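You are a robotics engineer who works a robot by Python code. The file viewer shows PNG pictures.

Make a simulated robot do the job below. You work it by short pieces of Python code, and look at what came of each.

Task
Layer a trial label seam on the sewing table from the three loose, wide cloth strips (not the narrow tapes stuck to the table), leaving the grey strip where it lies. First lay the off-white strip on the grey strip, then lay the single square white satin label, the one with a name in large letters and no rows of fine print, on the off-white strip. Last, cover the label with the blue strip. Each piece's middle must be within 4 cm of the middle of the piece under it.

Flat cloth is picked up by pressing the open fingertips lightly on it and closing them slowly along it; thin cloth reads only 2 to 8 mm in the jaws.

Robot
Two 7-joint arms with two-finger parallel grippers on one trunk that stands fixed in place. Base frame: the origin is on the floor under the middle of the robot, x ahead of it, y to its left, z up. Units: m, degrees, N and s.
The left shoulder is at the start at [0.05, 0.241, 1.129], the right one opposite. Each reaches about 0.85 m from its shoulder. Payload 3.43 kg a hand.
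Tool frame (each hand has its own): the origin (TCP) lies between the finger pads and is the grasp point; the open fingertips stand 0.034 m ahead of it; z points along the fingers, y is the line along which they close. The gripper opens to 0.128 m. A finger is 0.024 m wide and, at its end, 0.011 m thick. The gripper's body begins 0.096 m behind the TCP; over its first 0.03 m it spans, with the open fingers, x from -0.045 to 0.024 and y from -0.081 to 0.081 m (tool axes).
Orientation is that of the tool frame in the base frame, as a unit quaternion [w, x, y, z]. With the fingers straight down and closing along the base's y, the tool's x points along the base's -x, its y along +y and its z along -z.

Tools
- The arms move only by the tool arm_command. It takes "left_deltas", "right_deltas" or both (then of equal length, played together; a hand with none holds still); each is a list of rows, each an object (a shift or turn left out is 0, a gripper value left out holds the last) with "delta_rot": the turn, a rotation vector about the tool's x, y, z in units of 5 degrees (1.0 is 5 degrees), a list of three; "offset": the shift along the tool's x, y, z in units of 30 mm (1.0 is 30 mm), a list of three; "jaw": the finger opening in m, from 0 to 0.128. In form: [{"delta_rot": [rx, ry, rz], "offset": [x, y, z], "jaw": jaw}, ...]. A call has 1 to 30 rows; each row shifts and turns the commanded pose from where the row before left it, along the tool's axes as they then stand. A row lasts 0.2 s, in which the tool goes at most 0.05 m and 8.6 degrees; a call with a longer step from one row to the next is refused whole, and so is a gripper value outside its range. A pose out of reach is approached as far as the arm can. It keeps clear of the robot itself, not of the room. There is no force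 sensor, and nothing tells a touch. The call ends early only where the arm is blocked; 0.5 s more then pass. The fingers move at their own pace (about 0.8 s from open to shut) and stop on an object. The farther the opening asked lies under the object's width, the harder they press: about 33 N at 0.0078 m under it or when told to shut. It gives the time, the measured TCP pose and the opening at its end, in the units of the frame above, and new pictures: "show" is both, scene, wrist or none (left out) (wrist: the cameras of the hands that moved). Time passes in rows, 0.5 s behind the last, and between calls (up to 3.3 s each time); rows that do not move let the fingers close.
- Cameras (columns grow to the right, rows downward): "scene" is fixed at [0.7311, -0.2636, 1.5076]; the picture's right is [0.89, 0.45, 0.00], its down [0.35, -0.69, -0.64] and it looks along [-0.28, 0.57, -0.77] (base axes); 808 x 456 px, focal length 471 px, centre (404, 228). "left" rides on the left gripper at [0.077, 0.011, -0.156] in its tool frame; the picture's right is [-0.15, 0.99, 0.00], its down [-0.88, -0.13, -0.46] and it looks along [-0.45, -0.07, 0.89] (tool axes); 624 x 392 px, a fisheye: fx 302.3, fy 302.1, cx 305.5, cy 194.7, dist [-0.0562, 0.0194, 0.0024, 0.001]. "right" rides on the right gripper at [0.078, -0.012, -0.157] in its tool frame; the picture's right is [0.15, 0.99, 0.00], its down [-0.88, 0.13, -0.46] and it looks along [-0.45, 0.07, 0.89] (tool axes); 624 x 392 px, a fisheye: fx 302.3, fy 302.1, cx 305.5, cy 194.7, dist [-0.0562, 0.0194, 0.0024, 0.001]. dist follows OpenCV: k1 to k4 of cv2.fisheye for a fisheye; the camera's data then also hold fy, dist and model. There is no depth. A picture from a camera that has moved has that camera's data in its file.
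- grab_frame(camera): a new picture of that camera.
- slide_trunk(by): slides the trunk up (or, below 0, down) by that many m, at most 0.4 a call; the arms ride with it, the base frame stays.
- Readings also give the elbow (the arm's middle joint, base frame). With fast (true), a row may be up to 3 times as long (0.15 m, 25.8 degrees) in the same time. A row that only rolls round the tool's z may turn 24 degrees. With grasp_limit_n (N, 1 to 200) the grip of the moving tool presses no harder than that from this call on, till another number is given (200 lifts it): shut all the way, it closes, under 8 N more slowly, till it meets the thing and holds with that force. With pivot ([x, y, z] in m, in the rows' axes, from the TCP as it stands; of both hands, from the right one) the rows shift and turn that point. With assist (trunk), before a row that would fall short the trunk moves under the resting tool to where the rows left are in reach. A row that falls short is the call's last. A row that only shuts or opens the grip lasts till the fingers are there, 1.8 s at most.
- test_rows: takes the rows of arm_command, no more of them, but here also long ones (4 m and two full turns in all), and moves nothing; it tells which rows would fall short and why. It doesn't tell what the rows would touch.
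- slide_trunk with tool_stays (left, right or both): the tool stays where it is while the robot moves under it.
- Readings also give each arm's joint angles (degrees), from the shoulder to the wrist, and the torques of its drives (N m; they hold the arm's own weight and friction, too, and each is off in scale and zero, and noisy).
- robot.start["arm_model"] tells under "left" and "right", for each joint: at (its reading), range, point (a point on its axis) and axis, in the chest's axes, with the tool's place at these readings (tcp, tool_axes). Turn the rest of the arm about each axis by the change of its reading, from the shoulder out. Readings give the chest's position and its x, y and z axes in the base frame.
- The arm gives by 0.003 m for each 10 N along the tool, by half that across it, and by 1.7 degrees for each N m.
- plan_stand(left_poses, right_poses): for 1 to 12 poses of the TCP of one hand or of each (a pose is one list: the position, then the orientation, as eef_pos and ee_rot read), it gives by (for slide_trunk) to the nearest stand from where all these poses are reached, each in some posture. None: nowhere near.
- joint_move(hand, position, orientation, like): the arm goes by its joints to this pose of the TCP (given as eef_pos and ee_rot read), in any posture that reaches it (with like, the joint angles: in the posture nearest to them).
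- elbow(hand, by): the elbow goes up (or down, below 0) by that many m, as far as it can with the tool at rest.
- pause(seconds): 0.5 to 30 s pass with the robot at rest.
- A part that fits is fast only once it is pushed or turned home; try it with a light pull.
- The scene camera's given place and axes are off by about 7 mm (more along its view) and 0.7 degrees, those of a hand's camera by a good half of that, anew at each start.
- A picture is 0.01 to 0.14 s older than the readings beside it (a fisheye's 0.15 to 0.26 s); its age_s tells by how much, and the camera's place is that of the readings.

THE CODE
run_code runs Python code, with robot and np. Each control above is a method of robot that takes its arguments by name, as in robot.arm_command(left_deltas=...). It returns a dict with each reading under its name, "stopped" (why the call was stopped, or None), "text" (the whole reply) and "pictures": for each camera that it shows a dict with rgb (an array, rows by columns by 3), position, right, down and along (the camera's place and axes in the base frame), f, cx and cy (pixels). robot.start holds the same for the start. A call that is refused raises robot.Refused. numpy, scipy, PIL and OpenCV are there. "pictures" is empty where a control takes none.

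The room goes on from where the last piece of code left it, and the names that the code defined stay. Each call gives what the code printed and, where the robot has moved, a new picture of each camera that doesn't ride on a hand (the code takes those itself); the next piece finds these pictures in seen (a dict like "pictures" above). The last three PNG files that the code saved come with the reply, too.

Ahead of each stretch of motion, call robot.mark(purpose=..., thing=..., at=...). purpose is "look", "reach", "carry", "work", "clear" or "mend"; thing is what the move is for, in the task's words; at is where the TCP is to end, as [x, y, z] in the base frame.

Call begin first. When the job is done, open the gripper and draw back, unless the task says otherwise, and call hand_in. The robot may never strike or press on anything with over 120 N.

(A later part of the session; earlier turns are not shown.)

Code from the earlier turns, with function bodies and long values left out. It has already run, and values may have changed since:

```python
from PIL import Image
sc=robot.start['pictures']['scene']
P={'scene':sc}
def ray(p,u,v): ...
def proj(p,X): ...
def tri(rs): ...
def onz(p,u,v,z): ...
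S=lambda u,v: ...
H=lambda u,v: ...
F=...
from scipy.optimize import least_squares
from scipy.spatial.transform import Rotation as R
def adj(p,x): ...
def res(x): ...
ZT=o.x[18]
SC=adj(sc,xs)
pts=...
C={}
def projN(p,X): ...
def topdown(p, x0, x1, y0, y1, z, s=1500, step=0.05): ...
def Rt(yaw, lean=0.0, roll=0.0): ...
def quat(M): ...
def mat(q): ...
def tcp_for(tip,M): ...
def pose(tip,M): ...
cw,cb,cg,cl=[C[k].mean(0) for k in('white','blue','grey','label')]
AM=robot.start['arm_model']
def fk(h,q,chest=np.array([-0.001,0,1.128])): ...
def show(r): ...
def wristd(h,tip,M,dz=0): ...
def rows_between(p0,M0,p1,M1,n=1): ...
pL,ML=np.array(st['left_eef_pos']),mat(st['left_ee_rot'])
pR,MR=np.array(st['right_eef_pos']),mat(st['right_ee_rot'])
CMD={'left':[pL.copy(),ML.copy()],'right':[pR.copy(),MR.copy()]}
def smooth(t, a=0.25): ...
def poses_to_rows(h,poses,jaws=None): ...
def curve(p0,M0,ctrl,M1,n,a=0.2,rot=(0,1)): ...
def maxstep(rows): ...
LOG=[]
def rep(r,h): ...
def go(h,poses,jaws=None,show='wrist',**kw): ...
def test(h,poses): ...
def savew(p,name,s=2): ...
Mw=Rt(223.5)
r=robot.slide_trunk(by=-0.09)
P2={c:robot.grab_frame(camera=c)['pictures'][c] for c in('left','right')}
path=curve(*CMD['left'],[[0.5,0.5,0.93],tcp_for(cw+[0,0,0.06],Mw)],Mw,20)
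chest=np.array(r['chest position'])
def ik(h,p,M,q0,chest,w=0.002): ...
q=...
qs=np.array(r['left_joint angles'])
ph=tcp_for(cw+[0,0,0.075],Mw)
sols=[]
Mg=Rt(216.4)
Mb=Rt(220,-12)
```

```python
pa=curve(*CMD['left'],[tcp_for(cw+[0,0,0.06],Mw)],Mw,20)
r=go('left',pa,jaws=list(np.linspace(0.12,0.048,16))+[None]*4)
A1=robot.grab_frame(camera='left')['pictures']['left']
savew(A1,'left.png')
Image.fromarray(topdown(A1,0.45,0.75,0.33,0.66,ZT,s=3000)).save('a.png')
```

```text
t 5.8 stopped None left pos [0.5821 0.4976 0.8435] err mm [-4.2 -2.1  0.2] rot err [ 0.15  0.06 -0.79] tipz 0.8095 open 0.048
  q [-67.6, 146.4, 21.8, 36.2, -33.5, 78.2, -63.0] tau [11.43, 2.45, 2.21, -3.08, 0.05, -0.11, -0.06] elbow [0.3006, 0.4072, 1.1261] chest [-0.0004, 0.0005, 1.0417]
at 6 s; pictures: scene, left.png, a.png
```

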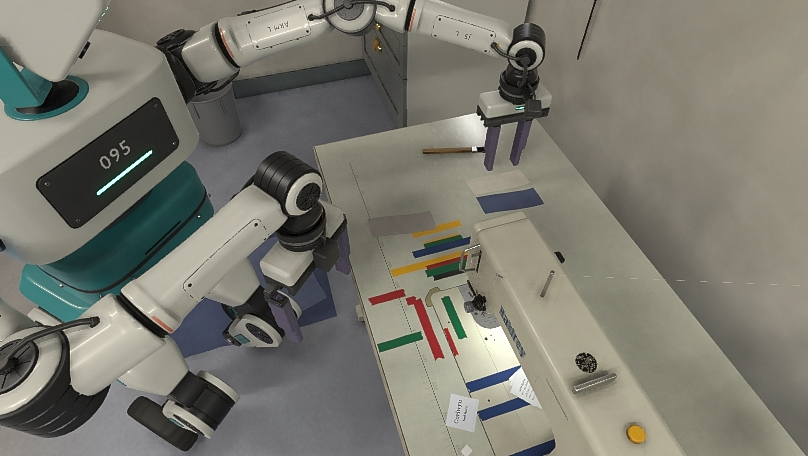

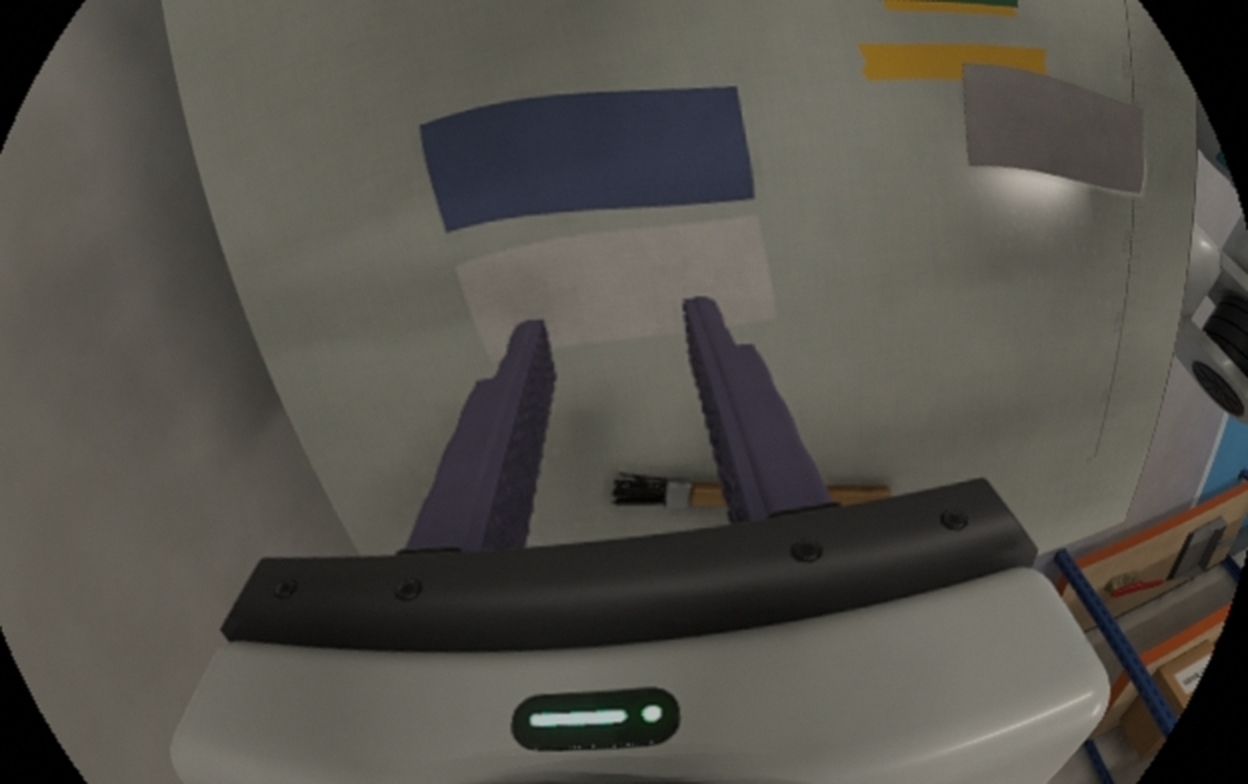

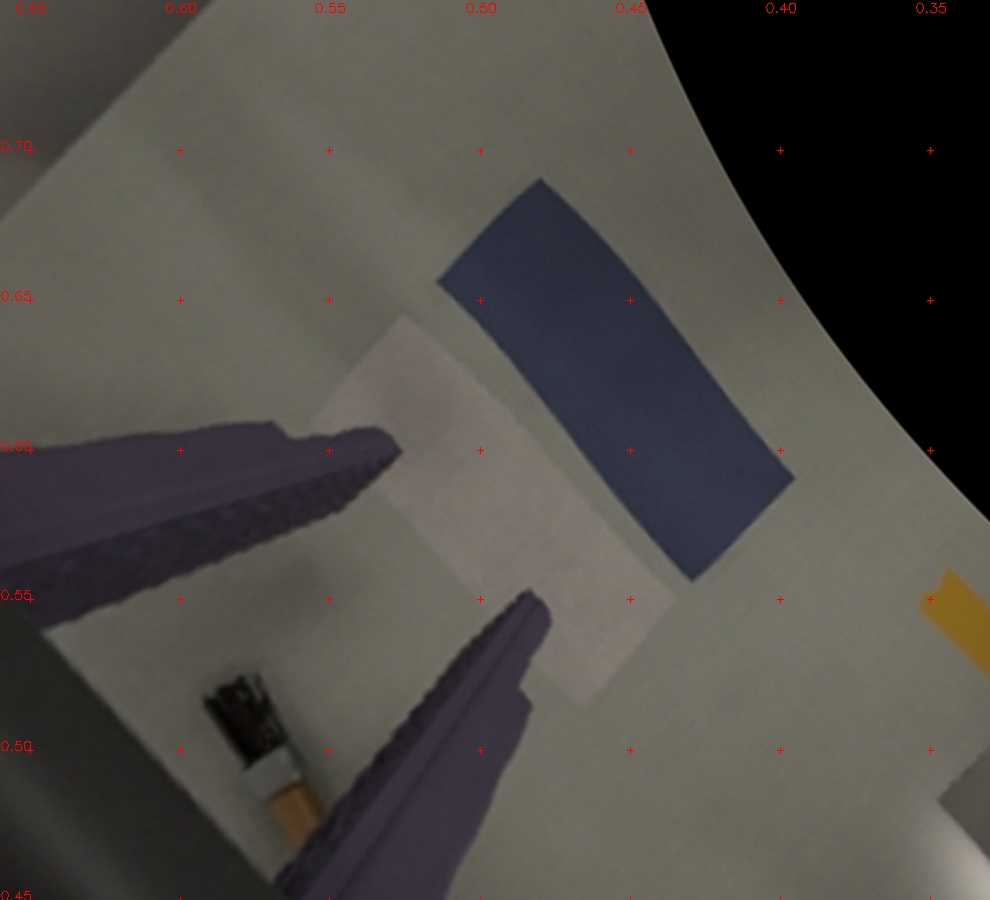

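```python
def adjh(p,x):
    # mount error in the camera's own axes
    B=np.c_[p['right'],p['down'],p['along']];q=dict(p)
    q['position']=np.array(p['position'])+B@x[:3];B2=B@R.from_rotvec(x[3:6]).as_matrix()
    q['right'],q['down'],q['along']=B2.T
    return q
VIEW={'scene':('scene',sc),'left':('left',P['left']),'right':('right',P['right']),'l2':('left',P2['left']),'r2':('right',P2['right']),'a1':('left',A1)}
F['b2']=dict(scene=S(855,271));F['b3']=dict(scene=S(896,334))
for k,uv in dict(b1=(754,198),b4=(737,86),b3=(420,126),b2=(446,232),w4=(757,215),w1=(776,317),w3=(455,267),g3=(963,64),g2=(969,165),g1=(1143,195),g4=(1143,110),ruler=(1098,455),yel=(860,44)).items(): F[k]['a1']=H(*uv)
for k,uv in dict(corner=(571,27),ruler=(581,199),g2=(567,511)).items(): F[k]['l2']=H(*uv)
for k,uv in dict(ruler=(1197,142),g1=(1049,259),g4=(990,293),g2=(1066,425),g3=(1018,459),w1=(1130,472),w4=(1089,509),b1=(1085,511),b4=(1042,541),b2=(1083,594),w2=(1130,556),w3=(1094,586),red=(763,361),green=(610,440),yel=(1018,511)).items(): F[k]['r2']=H(*uv)
def bundle(verbose=True):
    global XC,ZT,SC,PT
    names=[k for k in F if k!='brush']
    X0=np.array([tri([ray(VIEW[c][1],*uv) for c,uv in F[k].items()])[0][:2] for k in names])
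    ci={'scene':0,'left':1,'right':2};vs=[v for v in VIEW if v!='scene'];nb=19+2*len(names)
    def res(x):
        Q={}
        for v,(c,p) in VIEW.items():
            q=adjh(p,x[6*ci[c]:6*ci[c]+6])
            if v!='scene': i=nb+6*vs.index(v);q=adjh(q,x[i:i+6])
            Q[v]=q
        r=[]
        for j,k in enumerate(names):
            X=[x[19+2*j],x[20+2*j],x[18]]
            for c,uv in F[k].items(): r+=list((proj(Q[c],X)-uv)/0.7)
        for i,s in enumerate((1,.55,.55)):
            r+=list(x[6*i:6*i+3]/(0.005*s))+list(x[6*i+3:6*i+6]/(np.radians(.5)*s))
        r+=list((x[nb:].reshape(-1,6)/np.array([.0006]*3+[.0015]*3)).ravel())
        return np.array(r)
    o=least_squares(res,np.r_[np.zeros(18),0.75,X0.ravel(),np.zeros(6*len(vs))],loss='soft_l1',f_scale=2)
    XC={c:o.x[6*i:6*i+6] for c,i in ci.items()};ZT=o.x[18];SC=adjh(sc,XC['scene'])
    PT={k:np.r_[o.x[19+2*j:21+2*j],ZT] for j,k in enumerate(names)}
    print(o.x[:18].reshape(3,6).round(4),'ZT',ZT,np.sqrt(np.linalg.inv(o.jac.T@o.jac)[18,18]),o.cost,len(o.fun),np.abs(o.fun).max())
bundle()
for k,n in(('w','white'),('b','blue'),('g','grey')):
    W=np.array([PT[k+str(i)] for i in(1,2,3,4)]);C[n]=W;e=np.roll(W,-1,0)-W
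    print(n,W.mean(0).round(4),np.linalg.norm(e,axis=1).round(4),np.degrees(np.arctan2(e[:,1],e[:,0])).round(1))
cw,cb,cg=[C[k].mean(0) for k in('white','blue','grey')]
print(np.array([onz(SC,*S(*p),ZT) for p in pts['label']]).mean(0))
rr=robot.grab_frame(camera='left');show(rr)
for d in(0,0.004,0.008):
    test('left',curve(*CMD['left'],[tcp_for(cw-[d,d,0.004],Mw)],Mw,6))
```

```text
[[ 0.0055  0.0026  0.011  -0.0037 -0.0035 -0.0054]
 [ 0.0005  0.0003 -0.0034 -0.0027 -0.0096  0.0003]
 [-0.0014  0.0006  0.0009 -0.0018 -0.0016  0.003 ]] ZT 0.7540587000923041 0.002659819491798205 44.45367592082067 192 3.313854329079342
white [0.5827 0.496  0.7541] [0.1298 0.0472 0.1308 0.0488] [  43.9  -40.1 -135.4  138.5]
blue [0.6253 0.4551 0.7541] [0.1309 0.0483 0.1309 0.0477] [  40.2  -45.8 -140.   134.2]
grey [0.4496 0.2927 0.7541] [0.1296 0.0468 0.1316 0.0483] [  36.6  -48.2 -142.7  129.4]
[ 0.70529888 -0.0020155   0.7540587 ]
{'stopped': None, 'taken': ''}
(np.float64(0.0124), np.float64(0.0)) left hand would fall short: row 3, 6 (row 3: joint 1, 2 at its end (1 is at the shoulder); short by 0.01 m and 0.0 degrees; another posture of the arm reaches the last pose; with assist the robot looks for a place from which the rows are in reach)
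(np.float64(0.0125), np.float64(0.0)) left hand would fall short: row 5 (row 5: joint 1, 2 at its end (1 is at the shoulder); short by 0.013 m and 0.0 degrees; another posture of the arm reaches the last pose; with assist the robot looks for a place from which the rows are in reach)
(np.float64(0.0128), np.float64(0.0)) every row is in reach
at 6 s; pictures: scene
```

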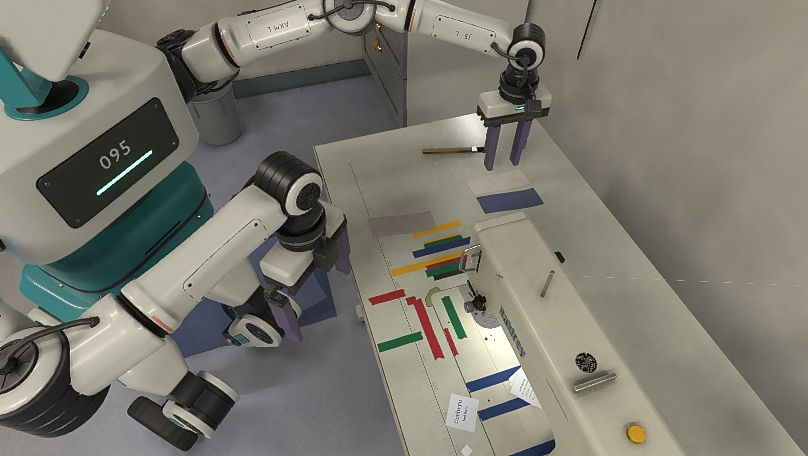

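```python
r=robot.slide_trunk(by=-0.045);show(r)
chest=np.array(r['chest position'])
CMD['right']=[np.array(r['right_eef_pos']),mat(r['right_ee_rot'])]
CMD['left']=[np.array(r['left_eef_pos']),mat(r['left_ee_rot'])]
A2=robot.grab_frame(camera='left')['pictures']['left'];savew(A2,'left.png')
q=np.array(r['left_joint angles'])
for d in(0,0.002,0.004,0.006):
    tg=tcp_for(cw-[d,d,0.004],Mw)
    qq,e=ik('left',tg,Mw,q,chest);print(qq.round(1),round(e,3))
    test('left',curve(*CMD['left'],[tg],Mw,4))
```

```text
{'stopped': None, 'time': 7.0, 'left_eef_pos': [0.5815, 0.4972, 0.8002], 'left_ee_rot': [-0.002, 0.915, -0.403, -0.001], 'left_opening': 0.048, 'left_joint angles': [-66.9, 146.6, 20.5, 36.8, -32.5, 77.8, -63.3], 'left_joint torques': [10.67, 2.29, 2.32, -3.27, 0.1, -0.11, -0.02], 'left_elbow': [0.3008, 0.4052, 1.0791], 'right_eef_pos': [0.4391, 0.0253, 0.8303], 'right_ee_rot': [0.001, 0.001, 1.0, 0.001], 'right_opening': 0.1281, 'right_joint angles': [94.5, 7.3, -82.8, 84.8, -86.2, 98.1, -102.0], 'right_joint torques': [13.78, 0.6, 6.86, -0.05, -0.21, -0.08, -0.12], 'right_elbow': [0.3568, -0.2597, 1.0235], 'trunk travel left (down, up)': [-0.165, 0.236], 'chest position': [0.0002, 0.0006, 0.9959], 'chest axes': [[1.0, 0.0, 0.0002], [0.0, 1.0, 0.0001], [-0.0002, -0.0001, 1.0]]}
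[-66.  147.   16.3  40.6 -29.2  73.8 -62.2] 0.368
(np.float64(0.0051), np.float64(0.34)) every row is in reach
[-66.  147.   16.6  40.8 -29.5  74.  -61.9] 0.174
(np.float64(0.0052), np.float64(0.34)) every row is in reach
[-66.  146.7  17.6  41.2 -30.6  74.2 -61.4] 0.001
(np.float64(0.0054), np.float64(0.34)) every row is in reach
[-65.4 145.7  19.5  42.8 -33.1  73.9 -60. ] 0.0
(np.float64(0.0057), np.float64(0.34)) every row is in reach
at 7 s; pictures: scene, left.png
```

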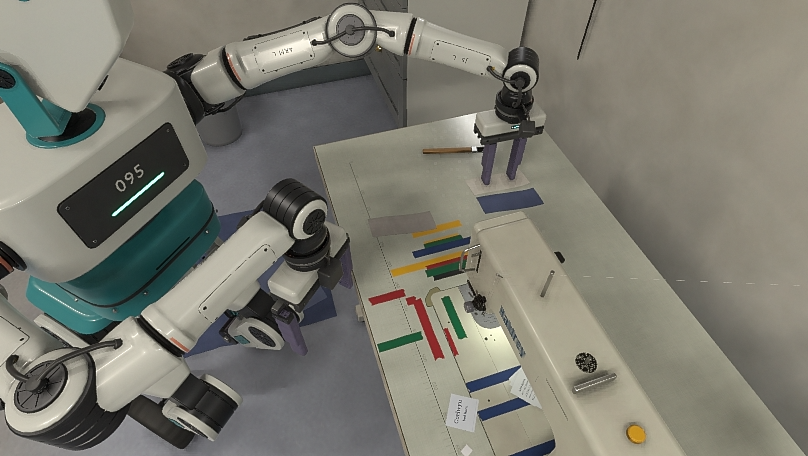

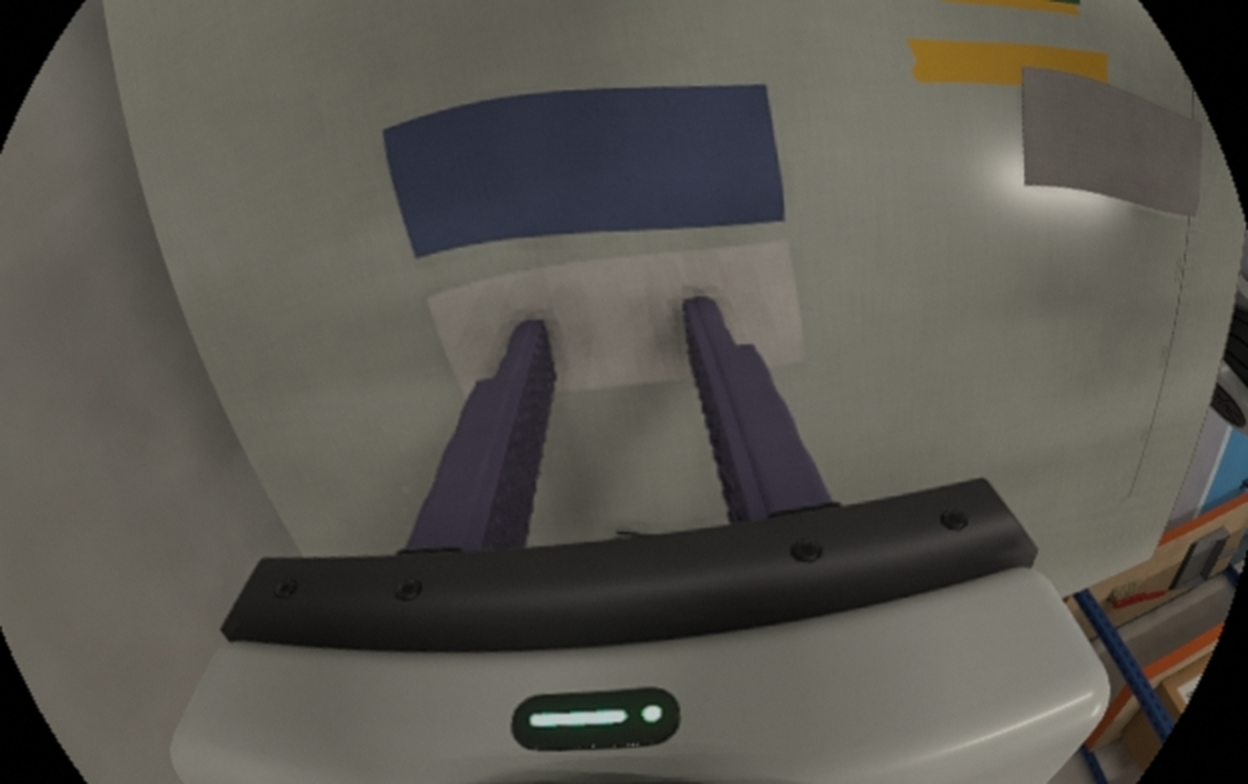

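```python
gw=cw-[0.005,0.005,0];gw[2]=0.752
r=go('left',curve(*CMD['left'],[tcp_for(gw,Mw)],Mw,4))
def jac(h,q,chest):
    p0,M0,_=fk(h,q,chest);J=np.zeros((3,7))
    for i in range(7):
        d=np.array(q,float);d[i]+=0.01;J[:,i]=(fk(h,d,chest)[0]-p0)/np.radians(0.01)
    return J
print(jac('left',r['left_joint angles'],chest)[2].round(3))
savew(robot.grab_frame(camera='left')['pictures']['left'],'left.png')
```

```text
t 7.9 stopped None left pos [0.5789 0.4913 0.7946] err mm [1.2 0.3 8.6] rot err [-0.02 -0.62 -0.17] tipz 0.7606 open 0.0474
  q [-65.5, 146.0, 20.0, 40.8, -32.9, 75.3, -61.1] tau [4.37, 2.51, 1.33, 1.02, 1.12, 0.34, 0.15] elbow [0.297, 0.4091, 1.0855] chest [-0.0012, 0.0001, 0.9966]
[ 0.53   0.104  0.108 -0.25   0.001 -0.002  0.   ]
at 8 s; pictures: scene, left.png
```

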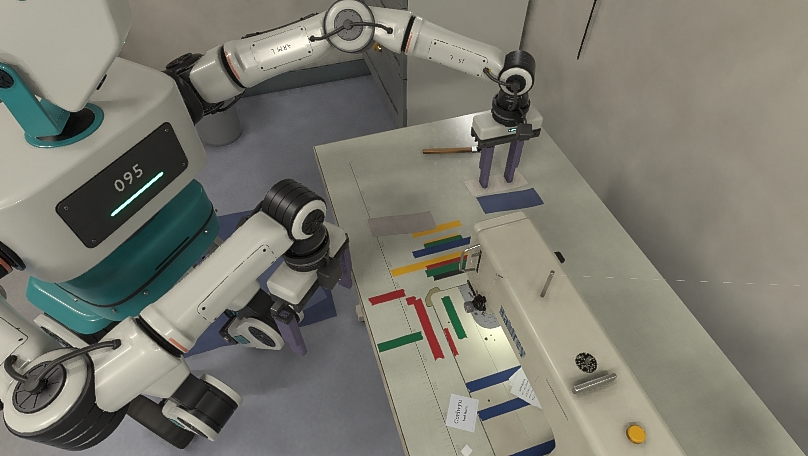

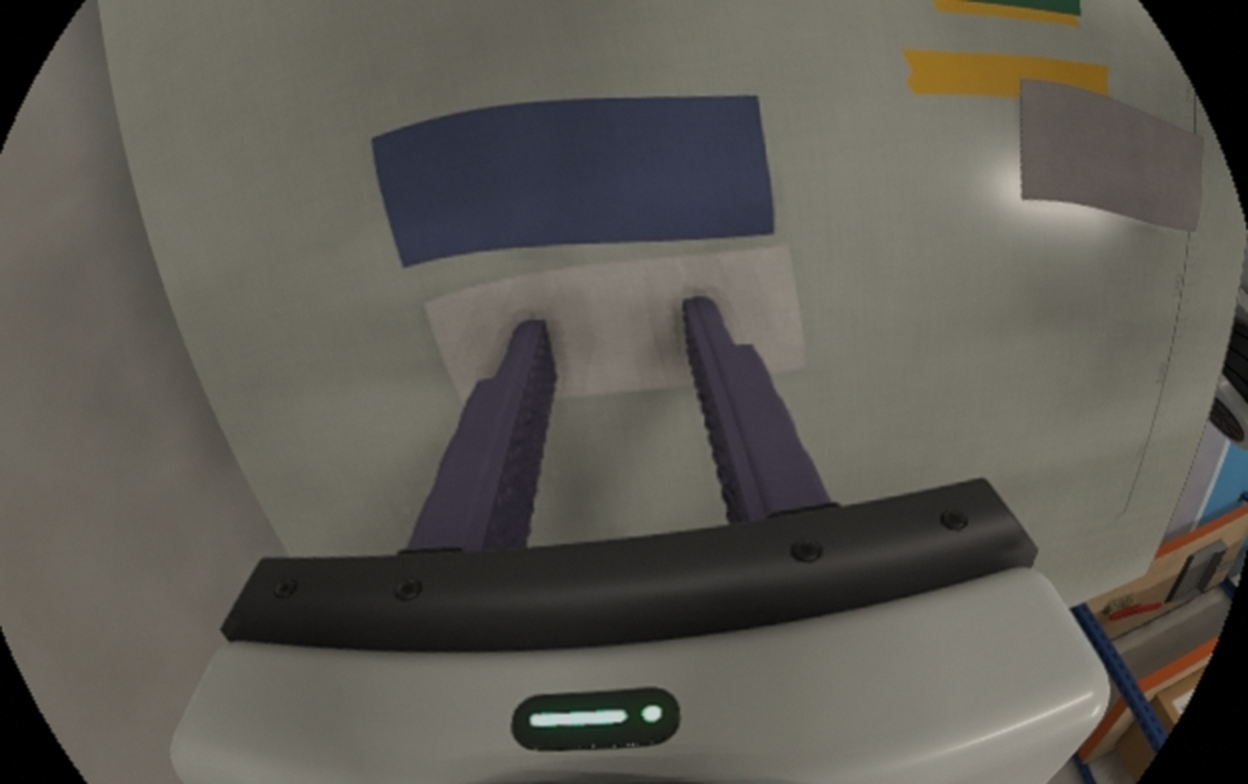

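```python
p0,M0=CMD['left']
js=list(np.arange(0.044,-0.001,-0.004).clip(0))+[0]
ps=[(p0+[0,0,0.004*min(1,(i+1)/2)],M0) for i in range(len(js))]
r=go('left',ps,jaws=js)
savew(robot.grab_frame(camera='left')['pictures']['left'],'left.png')
def crop(box,name,s=6):
    p=robot.grab_frame(camera='scene')['pictures']['scene']
    Image.fromarray(p['rgb']).crop(box).resize(((box[2]-box[0])*s,(box[3]-box[1])*s),Image.LANCZOS).save(name);return p
_=crop((420,120,580,240),'a.png')
```

```text
t 15.8 stopped None left pos [0.5785 0.4908 0.7949] err mm [ 0.8 -0.2  4.9] rot err [-0.33 -0.48  0.19] tipz 0.7609 open 0.0021
  q [-64.9, 145.6, 19.8, 41.8, -32.8, 75.0, -60.5] tau [7.06, 1.82, 0.95, -1.91, -0.24, -0.75, -0.02] elbow [0.2932, 0.4098, 1.0881] chest [-0.0009, 0.0002, 0.9964]
at 16 s; pictures: scene, left.png, a.png
```

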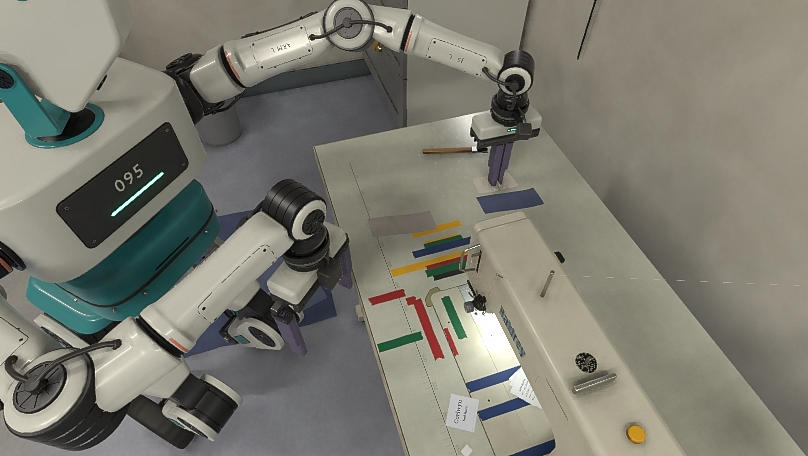

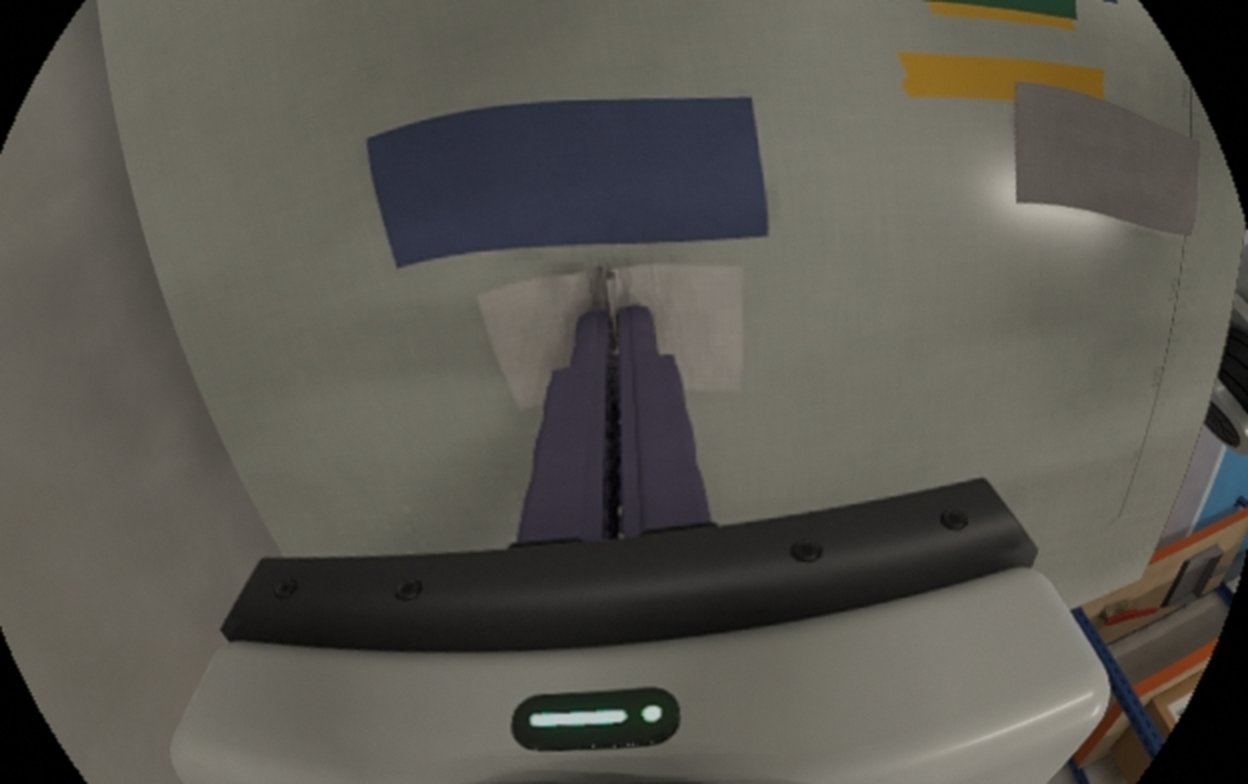

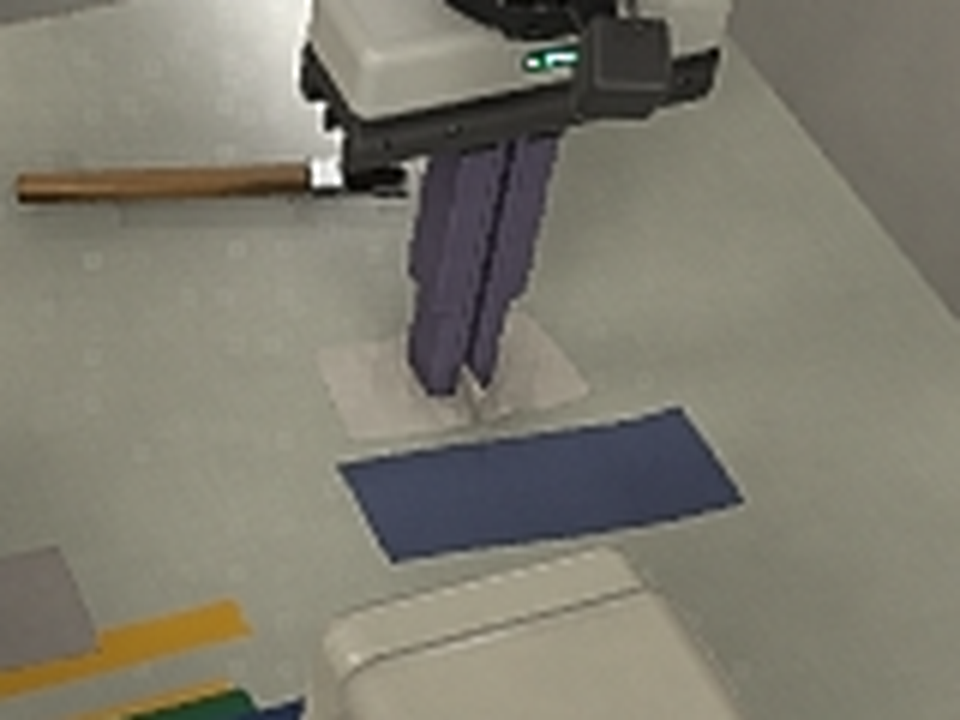

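```python
import inspect
ZC=0.761
Mg=Rt(216.8)
robot.mark(purpose='carry',thing='off-white strip',at=[float(v) for v in tcp_for([cg[0],cg[1],ZC],Mg)])
p0,M0=CMD['left']
pe=tcp_for([cg[0],cg[1],ZC+0.05],Mg)
pa=curve(p0,M0,[p0+[-0.004,-0.002,0.085],p0+[-0.01,-0.01,0.095],pe+[0.02,0.03,0.03],pe],Mg,15,a=0.3)
test('left',pa)
r=go('left',pa)
A3=robot.grab_frame(camera='left')['pictures']['left'];savew(A3,'left.png')
_=crop((340,150,560,260),'a.png')
```

```text
(np.float64(0.028), np.float64(0.64)) every row is in reach
t 19.2 stopped None left pos [0.4486 0.2944 0.8433] err mm [-1.   1.7 -1.7] rot err [-0.21 -0.41  0.12] tipz 0.8093 open 0.0022
  q [-37.9, 135.6, 34.5, 103.2, -57.9, 70.9, -17.4] tau [7.53, 3.09, 6.03, -2.11, 0.09, -0.03, -0.07] elbow [0.2034, 0.4537, 1.1669] chest [-0.0, -0.0003, 0.9942]
at 19 s; pictures: scene, left.png, a.png
```

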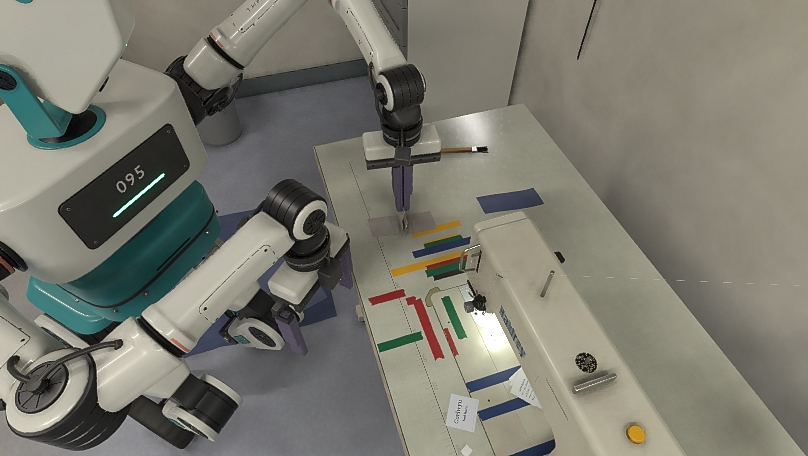

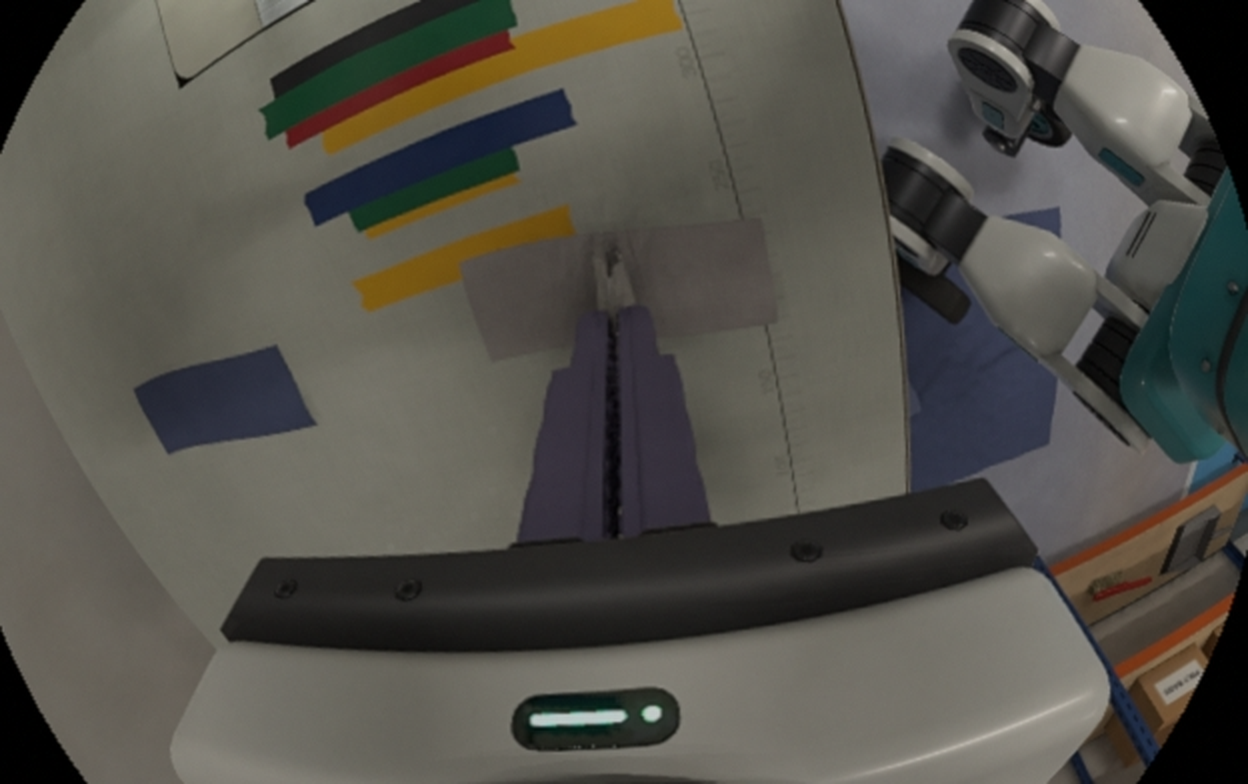

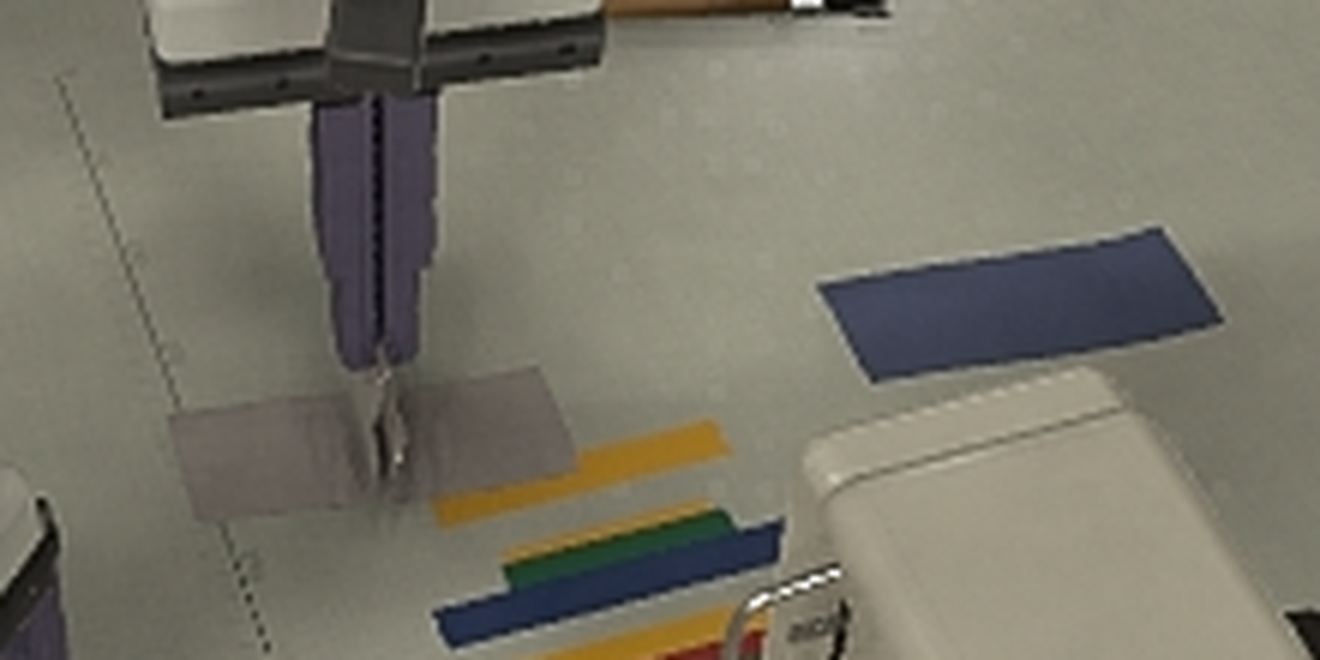

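```python
def avg(cam,n=6):
    ps=[robot.grab_frame(camera=cam)['pictures'][cam] for _ in range(n)]
    p=dict(ps[-1]);p['rgb']=np.mean([q['rgb'].astype(float) for q in ps],0).round().astype('u1');return p
def zoom(p,box,name,s=10,stretch=True):
    a=p['rgb'][box[1]:box[3],box[0]:box[2]].astype(float)
    if stretch:
        lo,hi=np.percentile(a,0.5),np.percentile(a,99.8);a=np.clip((a-lo)/(hi-lo),0,1)*255
    Image.fromarray(a.astype('u1')).resize((a.shape[1]*s,a.shape[0]*s),Image.BICUBIC).save(name)
zoom(avg('left'),(260,95,360,185),'left.png',11)
zoom(avg('scene'),(375,195,435,245),'a.png',18)
pr=avg('right');savew(pr,'right.png')
```

```text
at 19 s; pictures: left.png, a.png, right.png
```

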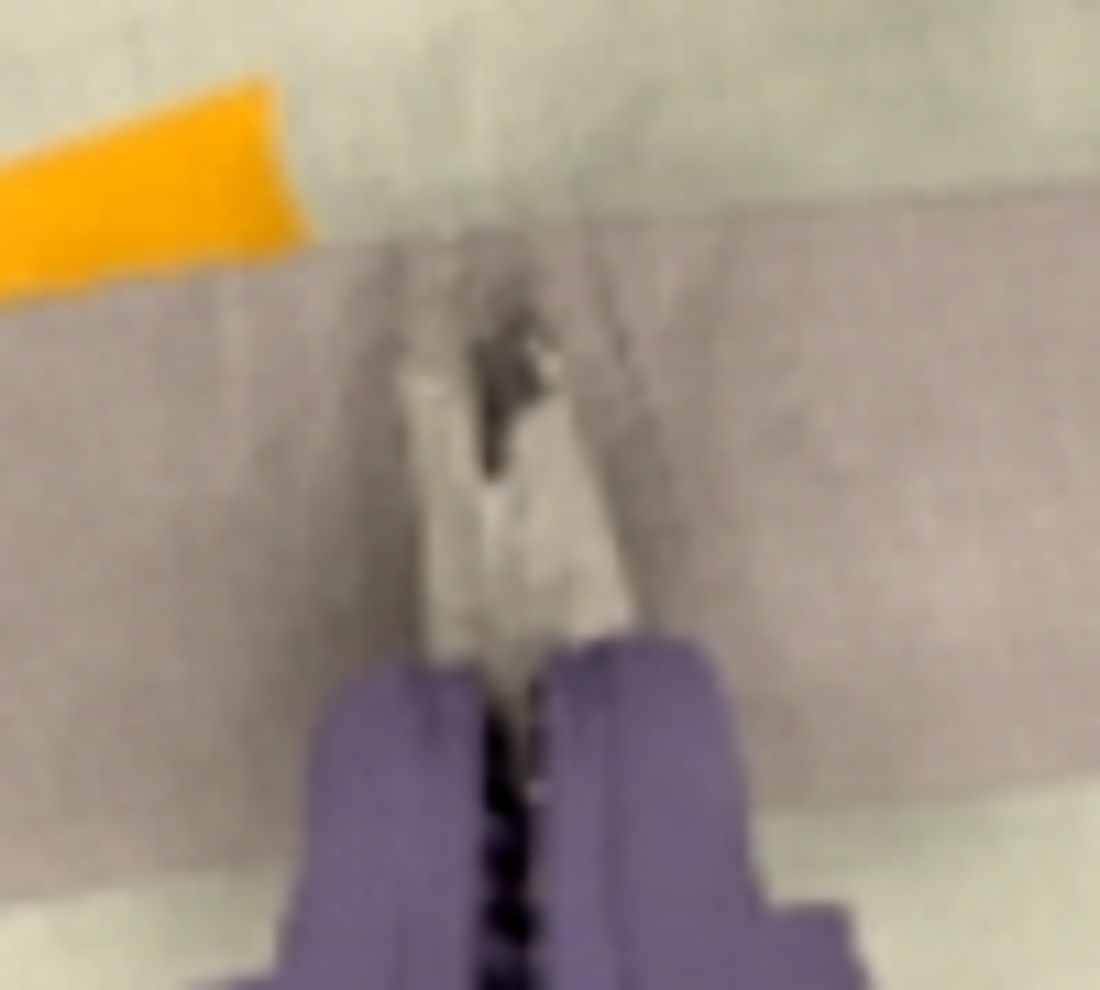

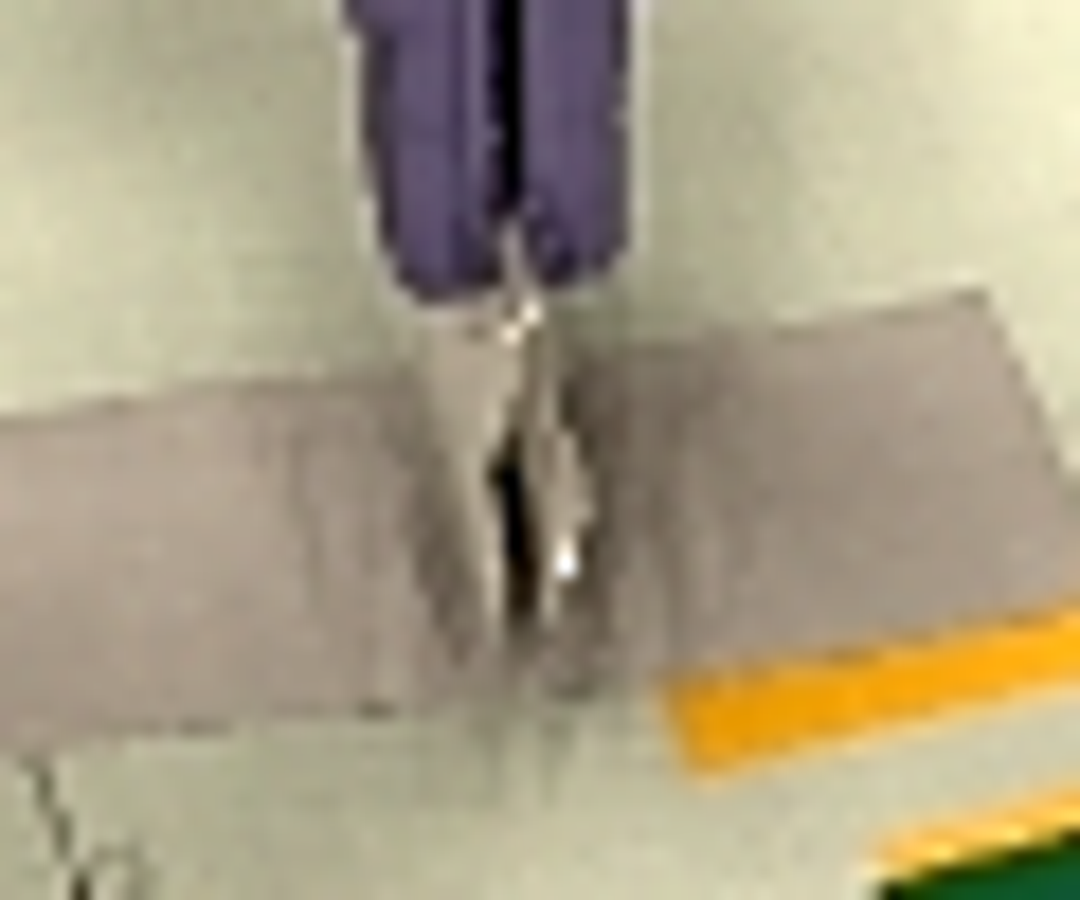

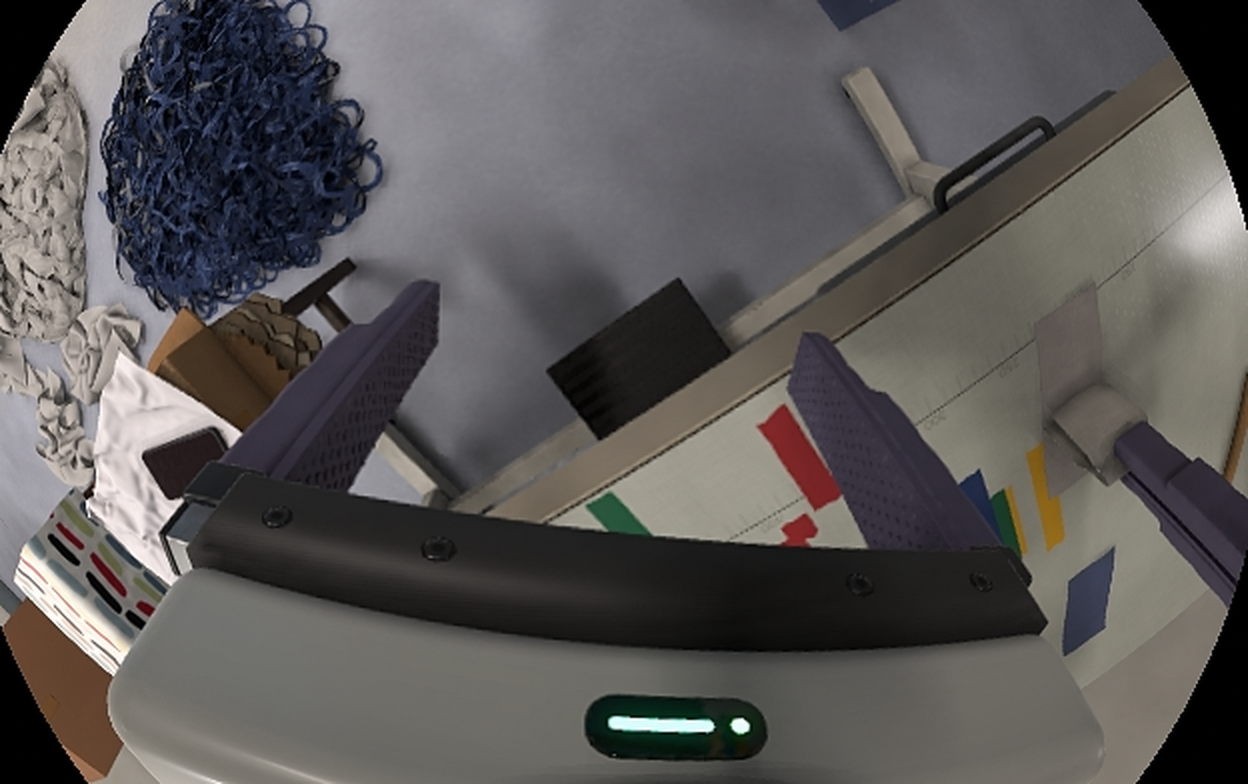

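```python
zoom(pr,(500,165,600,265),'right.png',11)
Rr=adjh(pr,XC['right'])
for z in(0.761,0.771,0.781,0.791,0.801,0.809):
    print(z,[((proj(Rr,np.array([0.4486,0.2944,z])+s*0.024*Mg[:,0])-[500,165])*11).round() for s in(1,-1)])
```

```text
0.761 [array([291., 507.]), array([604., 304.])]
0.771 [array([343., 557.]), array([660., 348.])]
0.781 [array([397., 609.]), array([717., 394.])]
0.791 [array([452., 664.]), array([775., 442.])]
0.801 [array([509., 721.]), array([835., 492.])]
0.809 [array([555., 768.]), array([884., 533.])]
at 19 s; pictures: right.png
```

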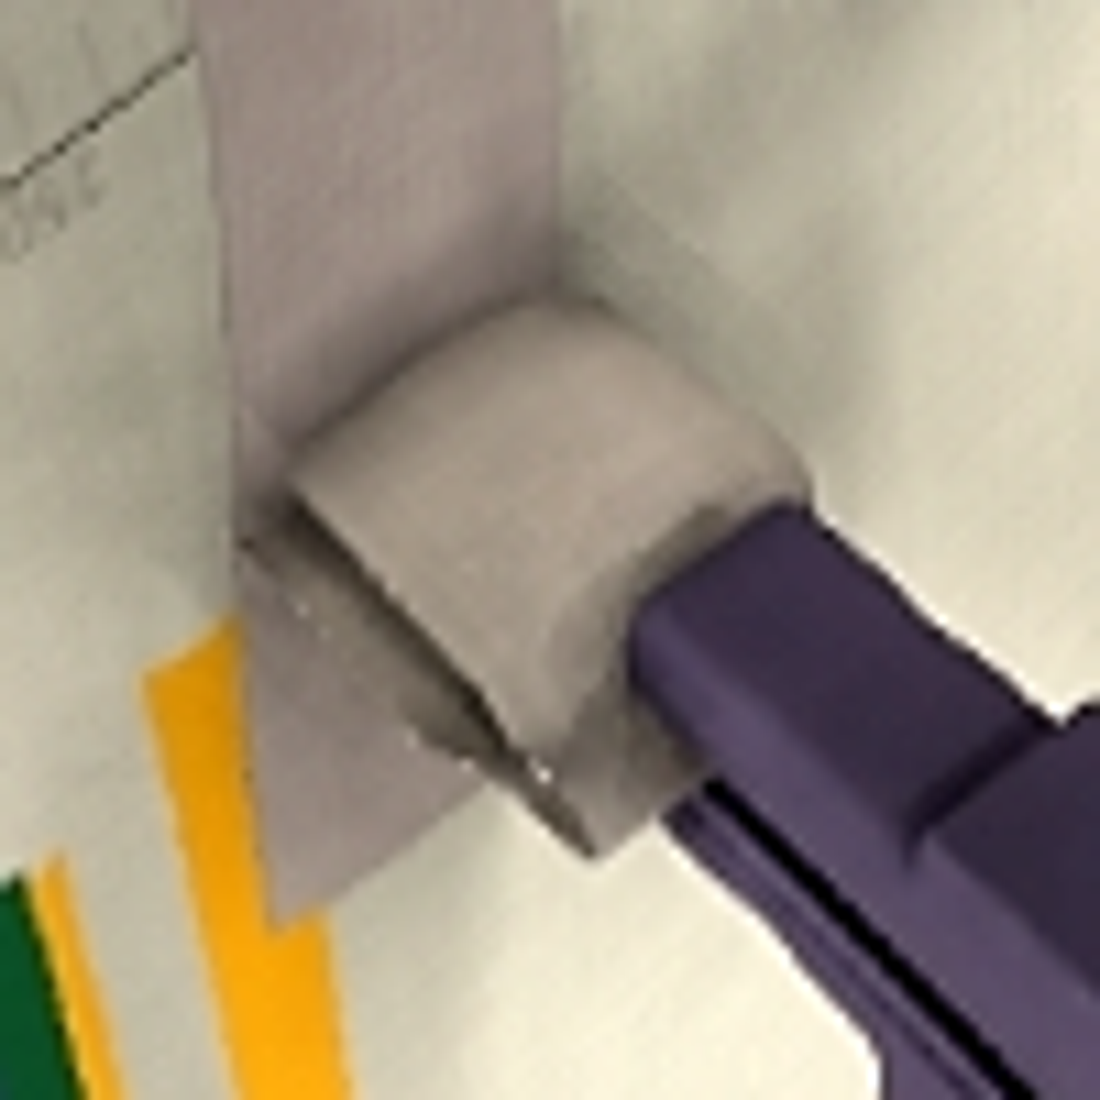

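```python
p0,M0=CMD['left']
r=go('left',curve(p0,M0,[p0+[0,0,-0.014]],M0,3))
def three():
    zoom(avg('left',4),(250,95,370,195),'left.png',9)
    zoom(avg('scene',4),(365,190,445,250),'a.png',14)
    zoom(avg('right',4),(490,135,610,265),'right.png',8)
three()
```

```text
t 20.3 stopped None left pos [0.4489 0.2939 0.8283] err mm [-0.7  1.2 -2.7] rot err [-0.26 -0.51  0.12] tipz 0.7943 open 0.0022
  q [-39.2, 135.6, 33.7, 103.9, -58.9, 68.8, -16.9] tau [7.78, 3.02, 5.76, -1.71, -0.07, -0.13, -0.06] elbow [0.2085, 0.4518, 1.1621] chest [-0.0, -0.0004, 0.9941]
at 20 s; pictures: scene, left.png, a.png, right.png
```

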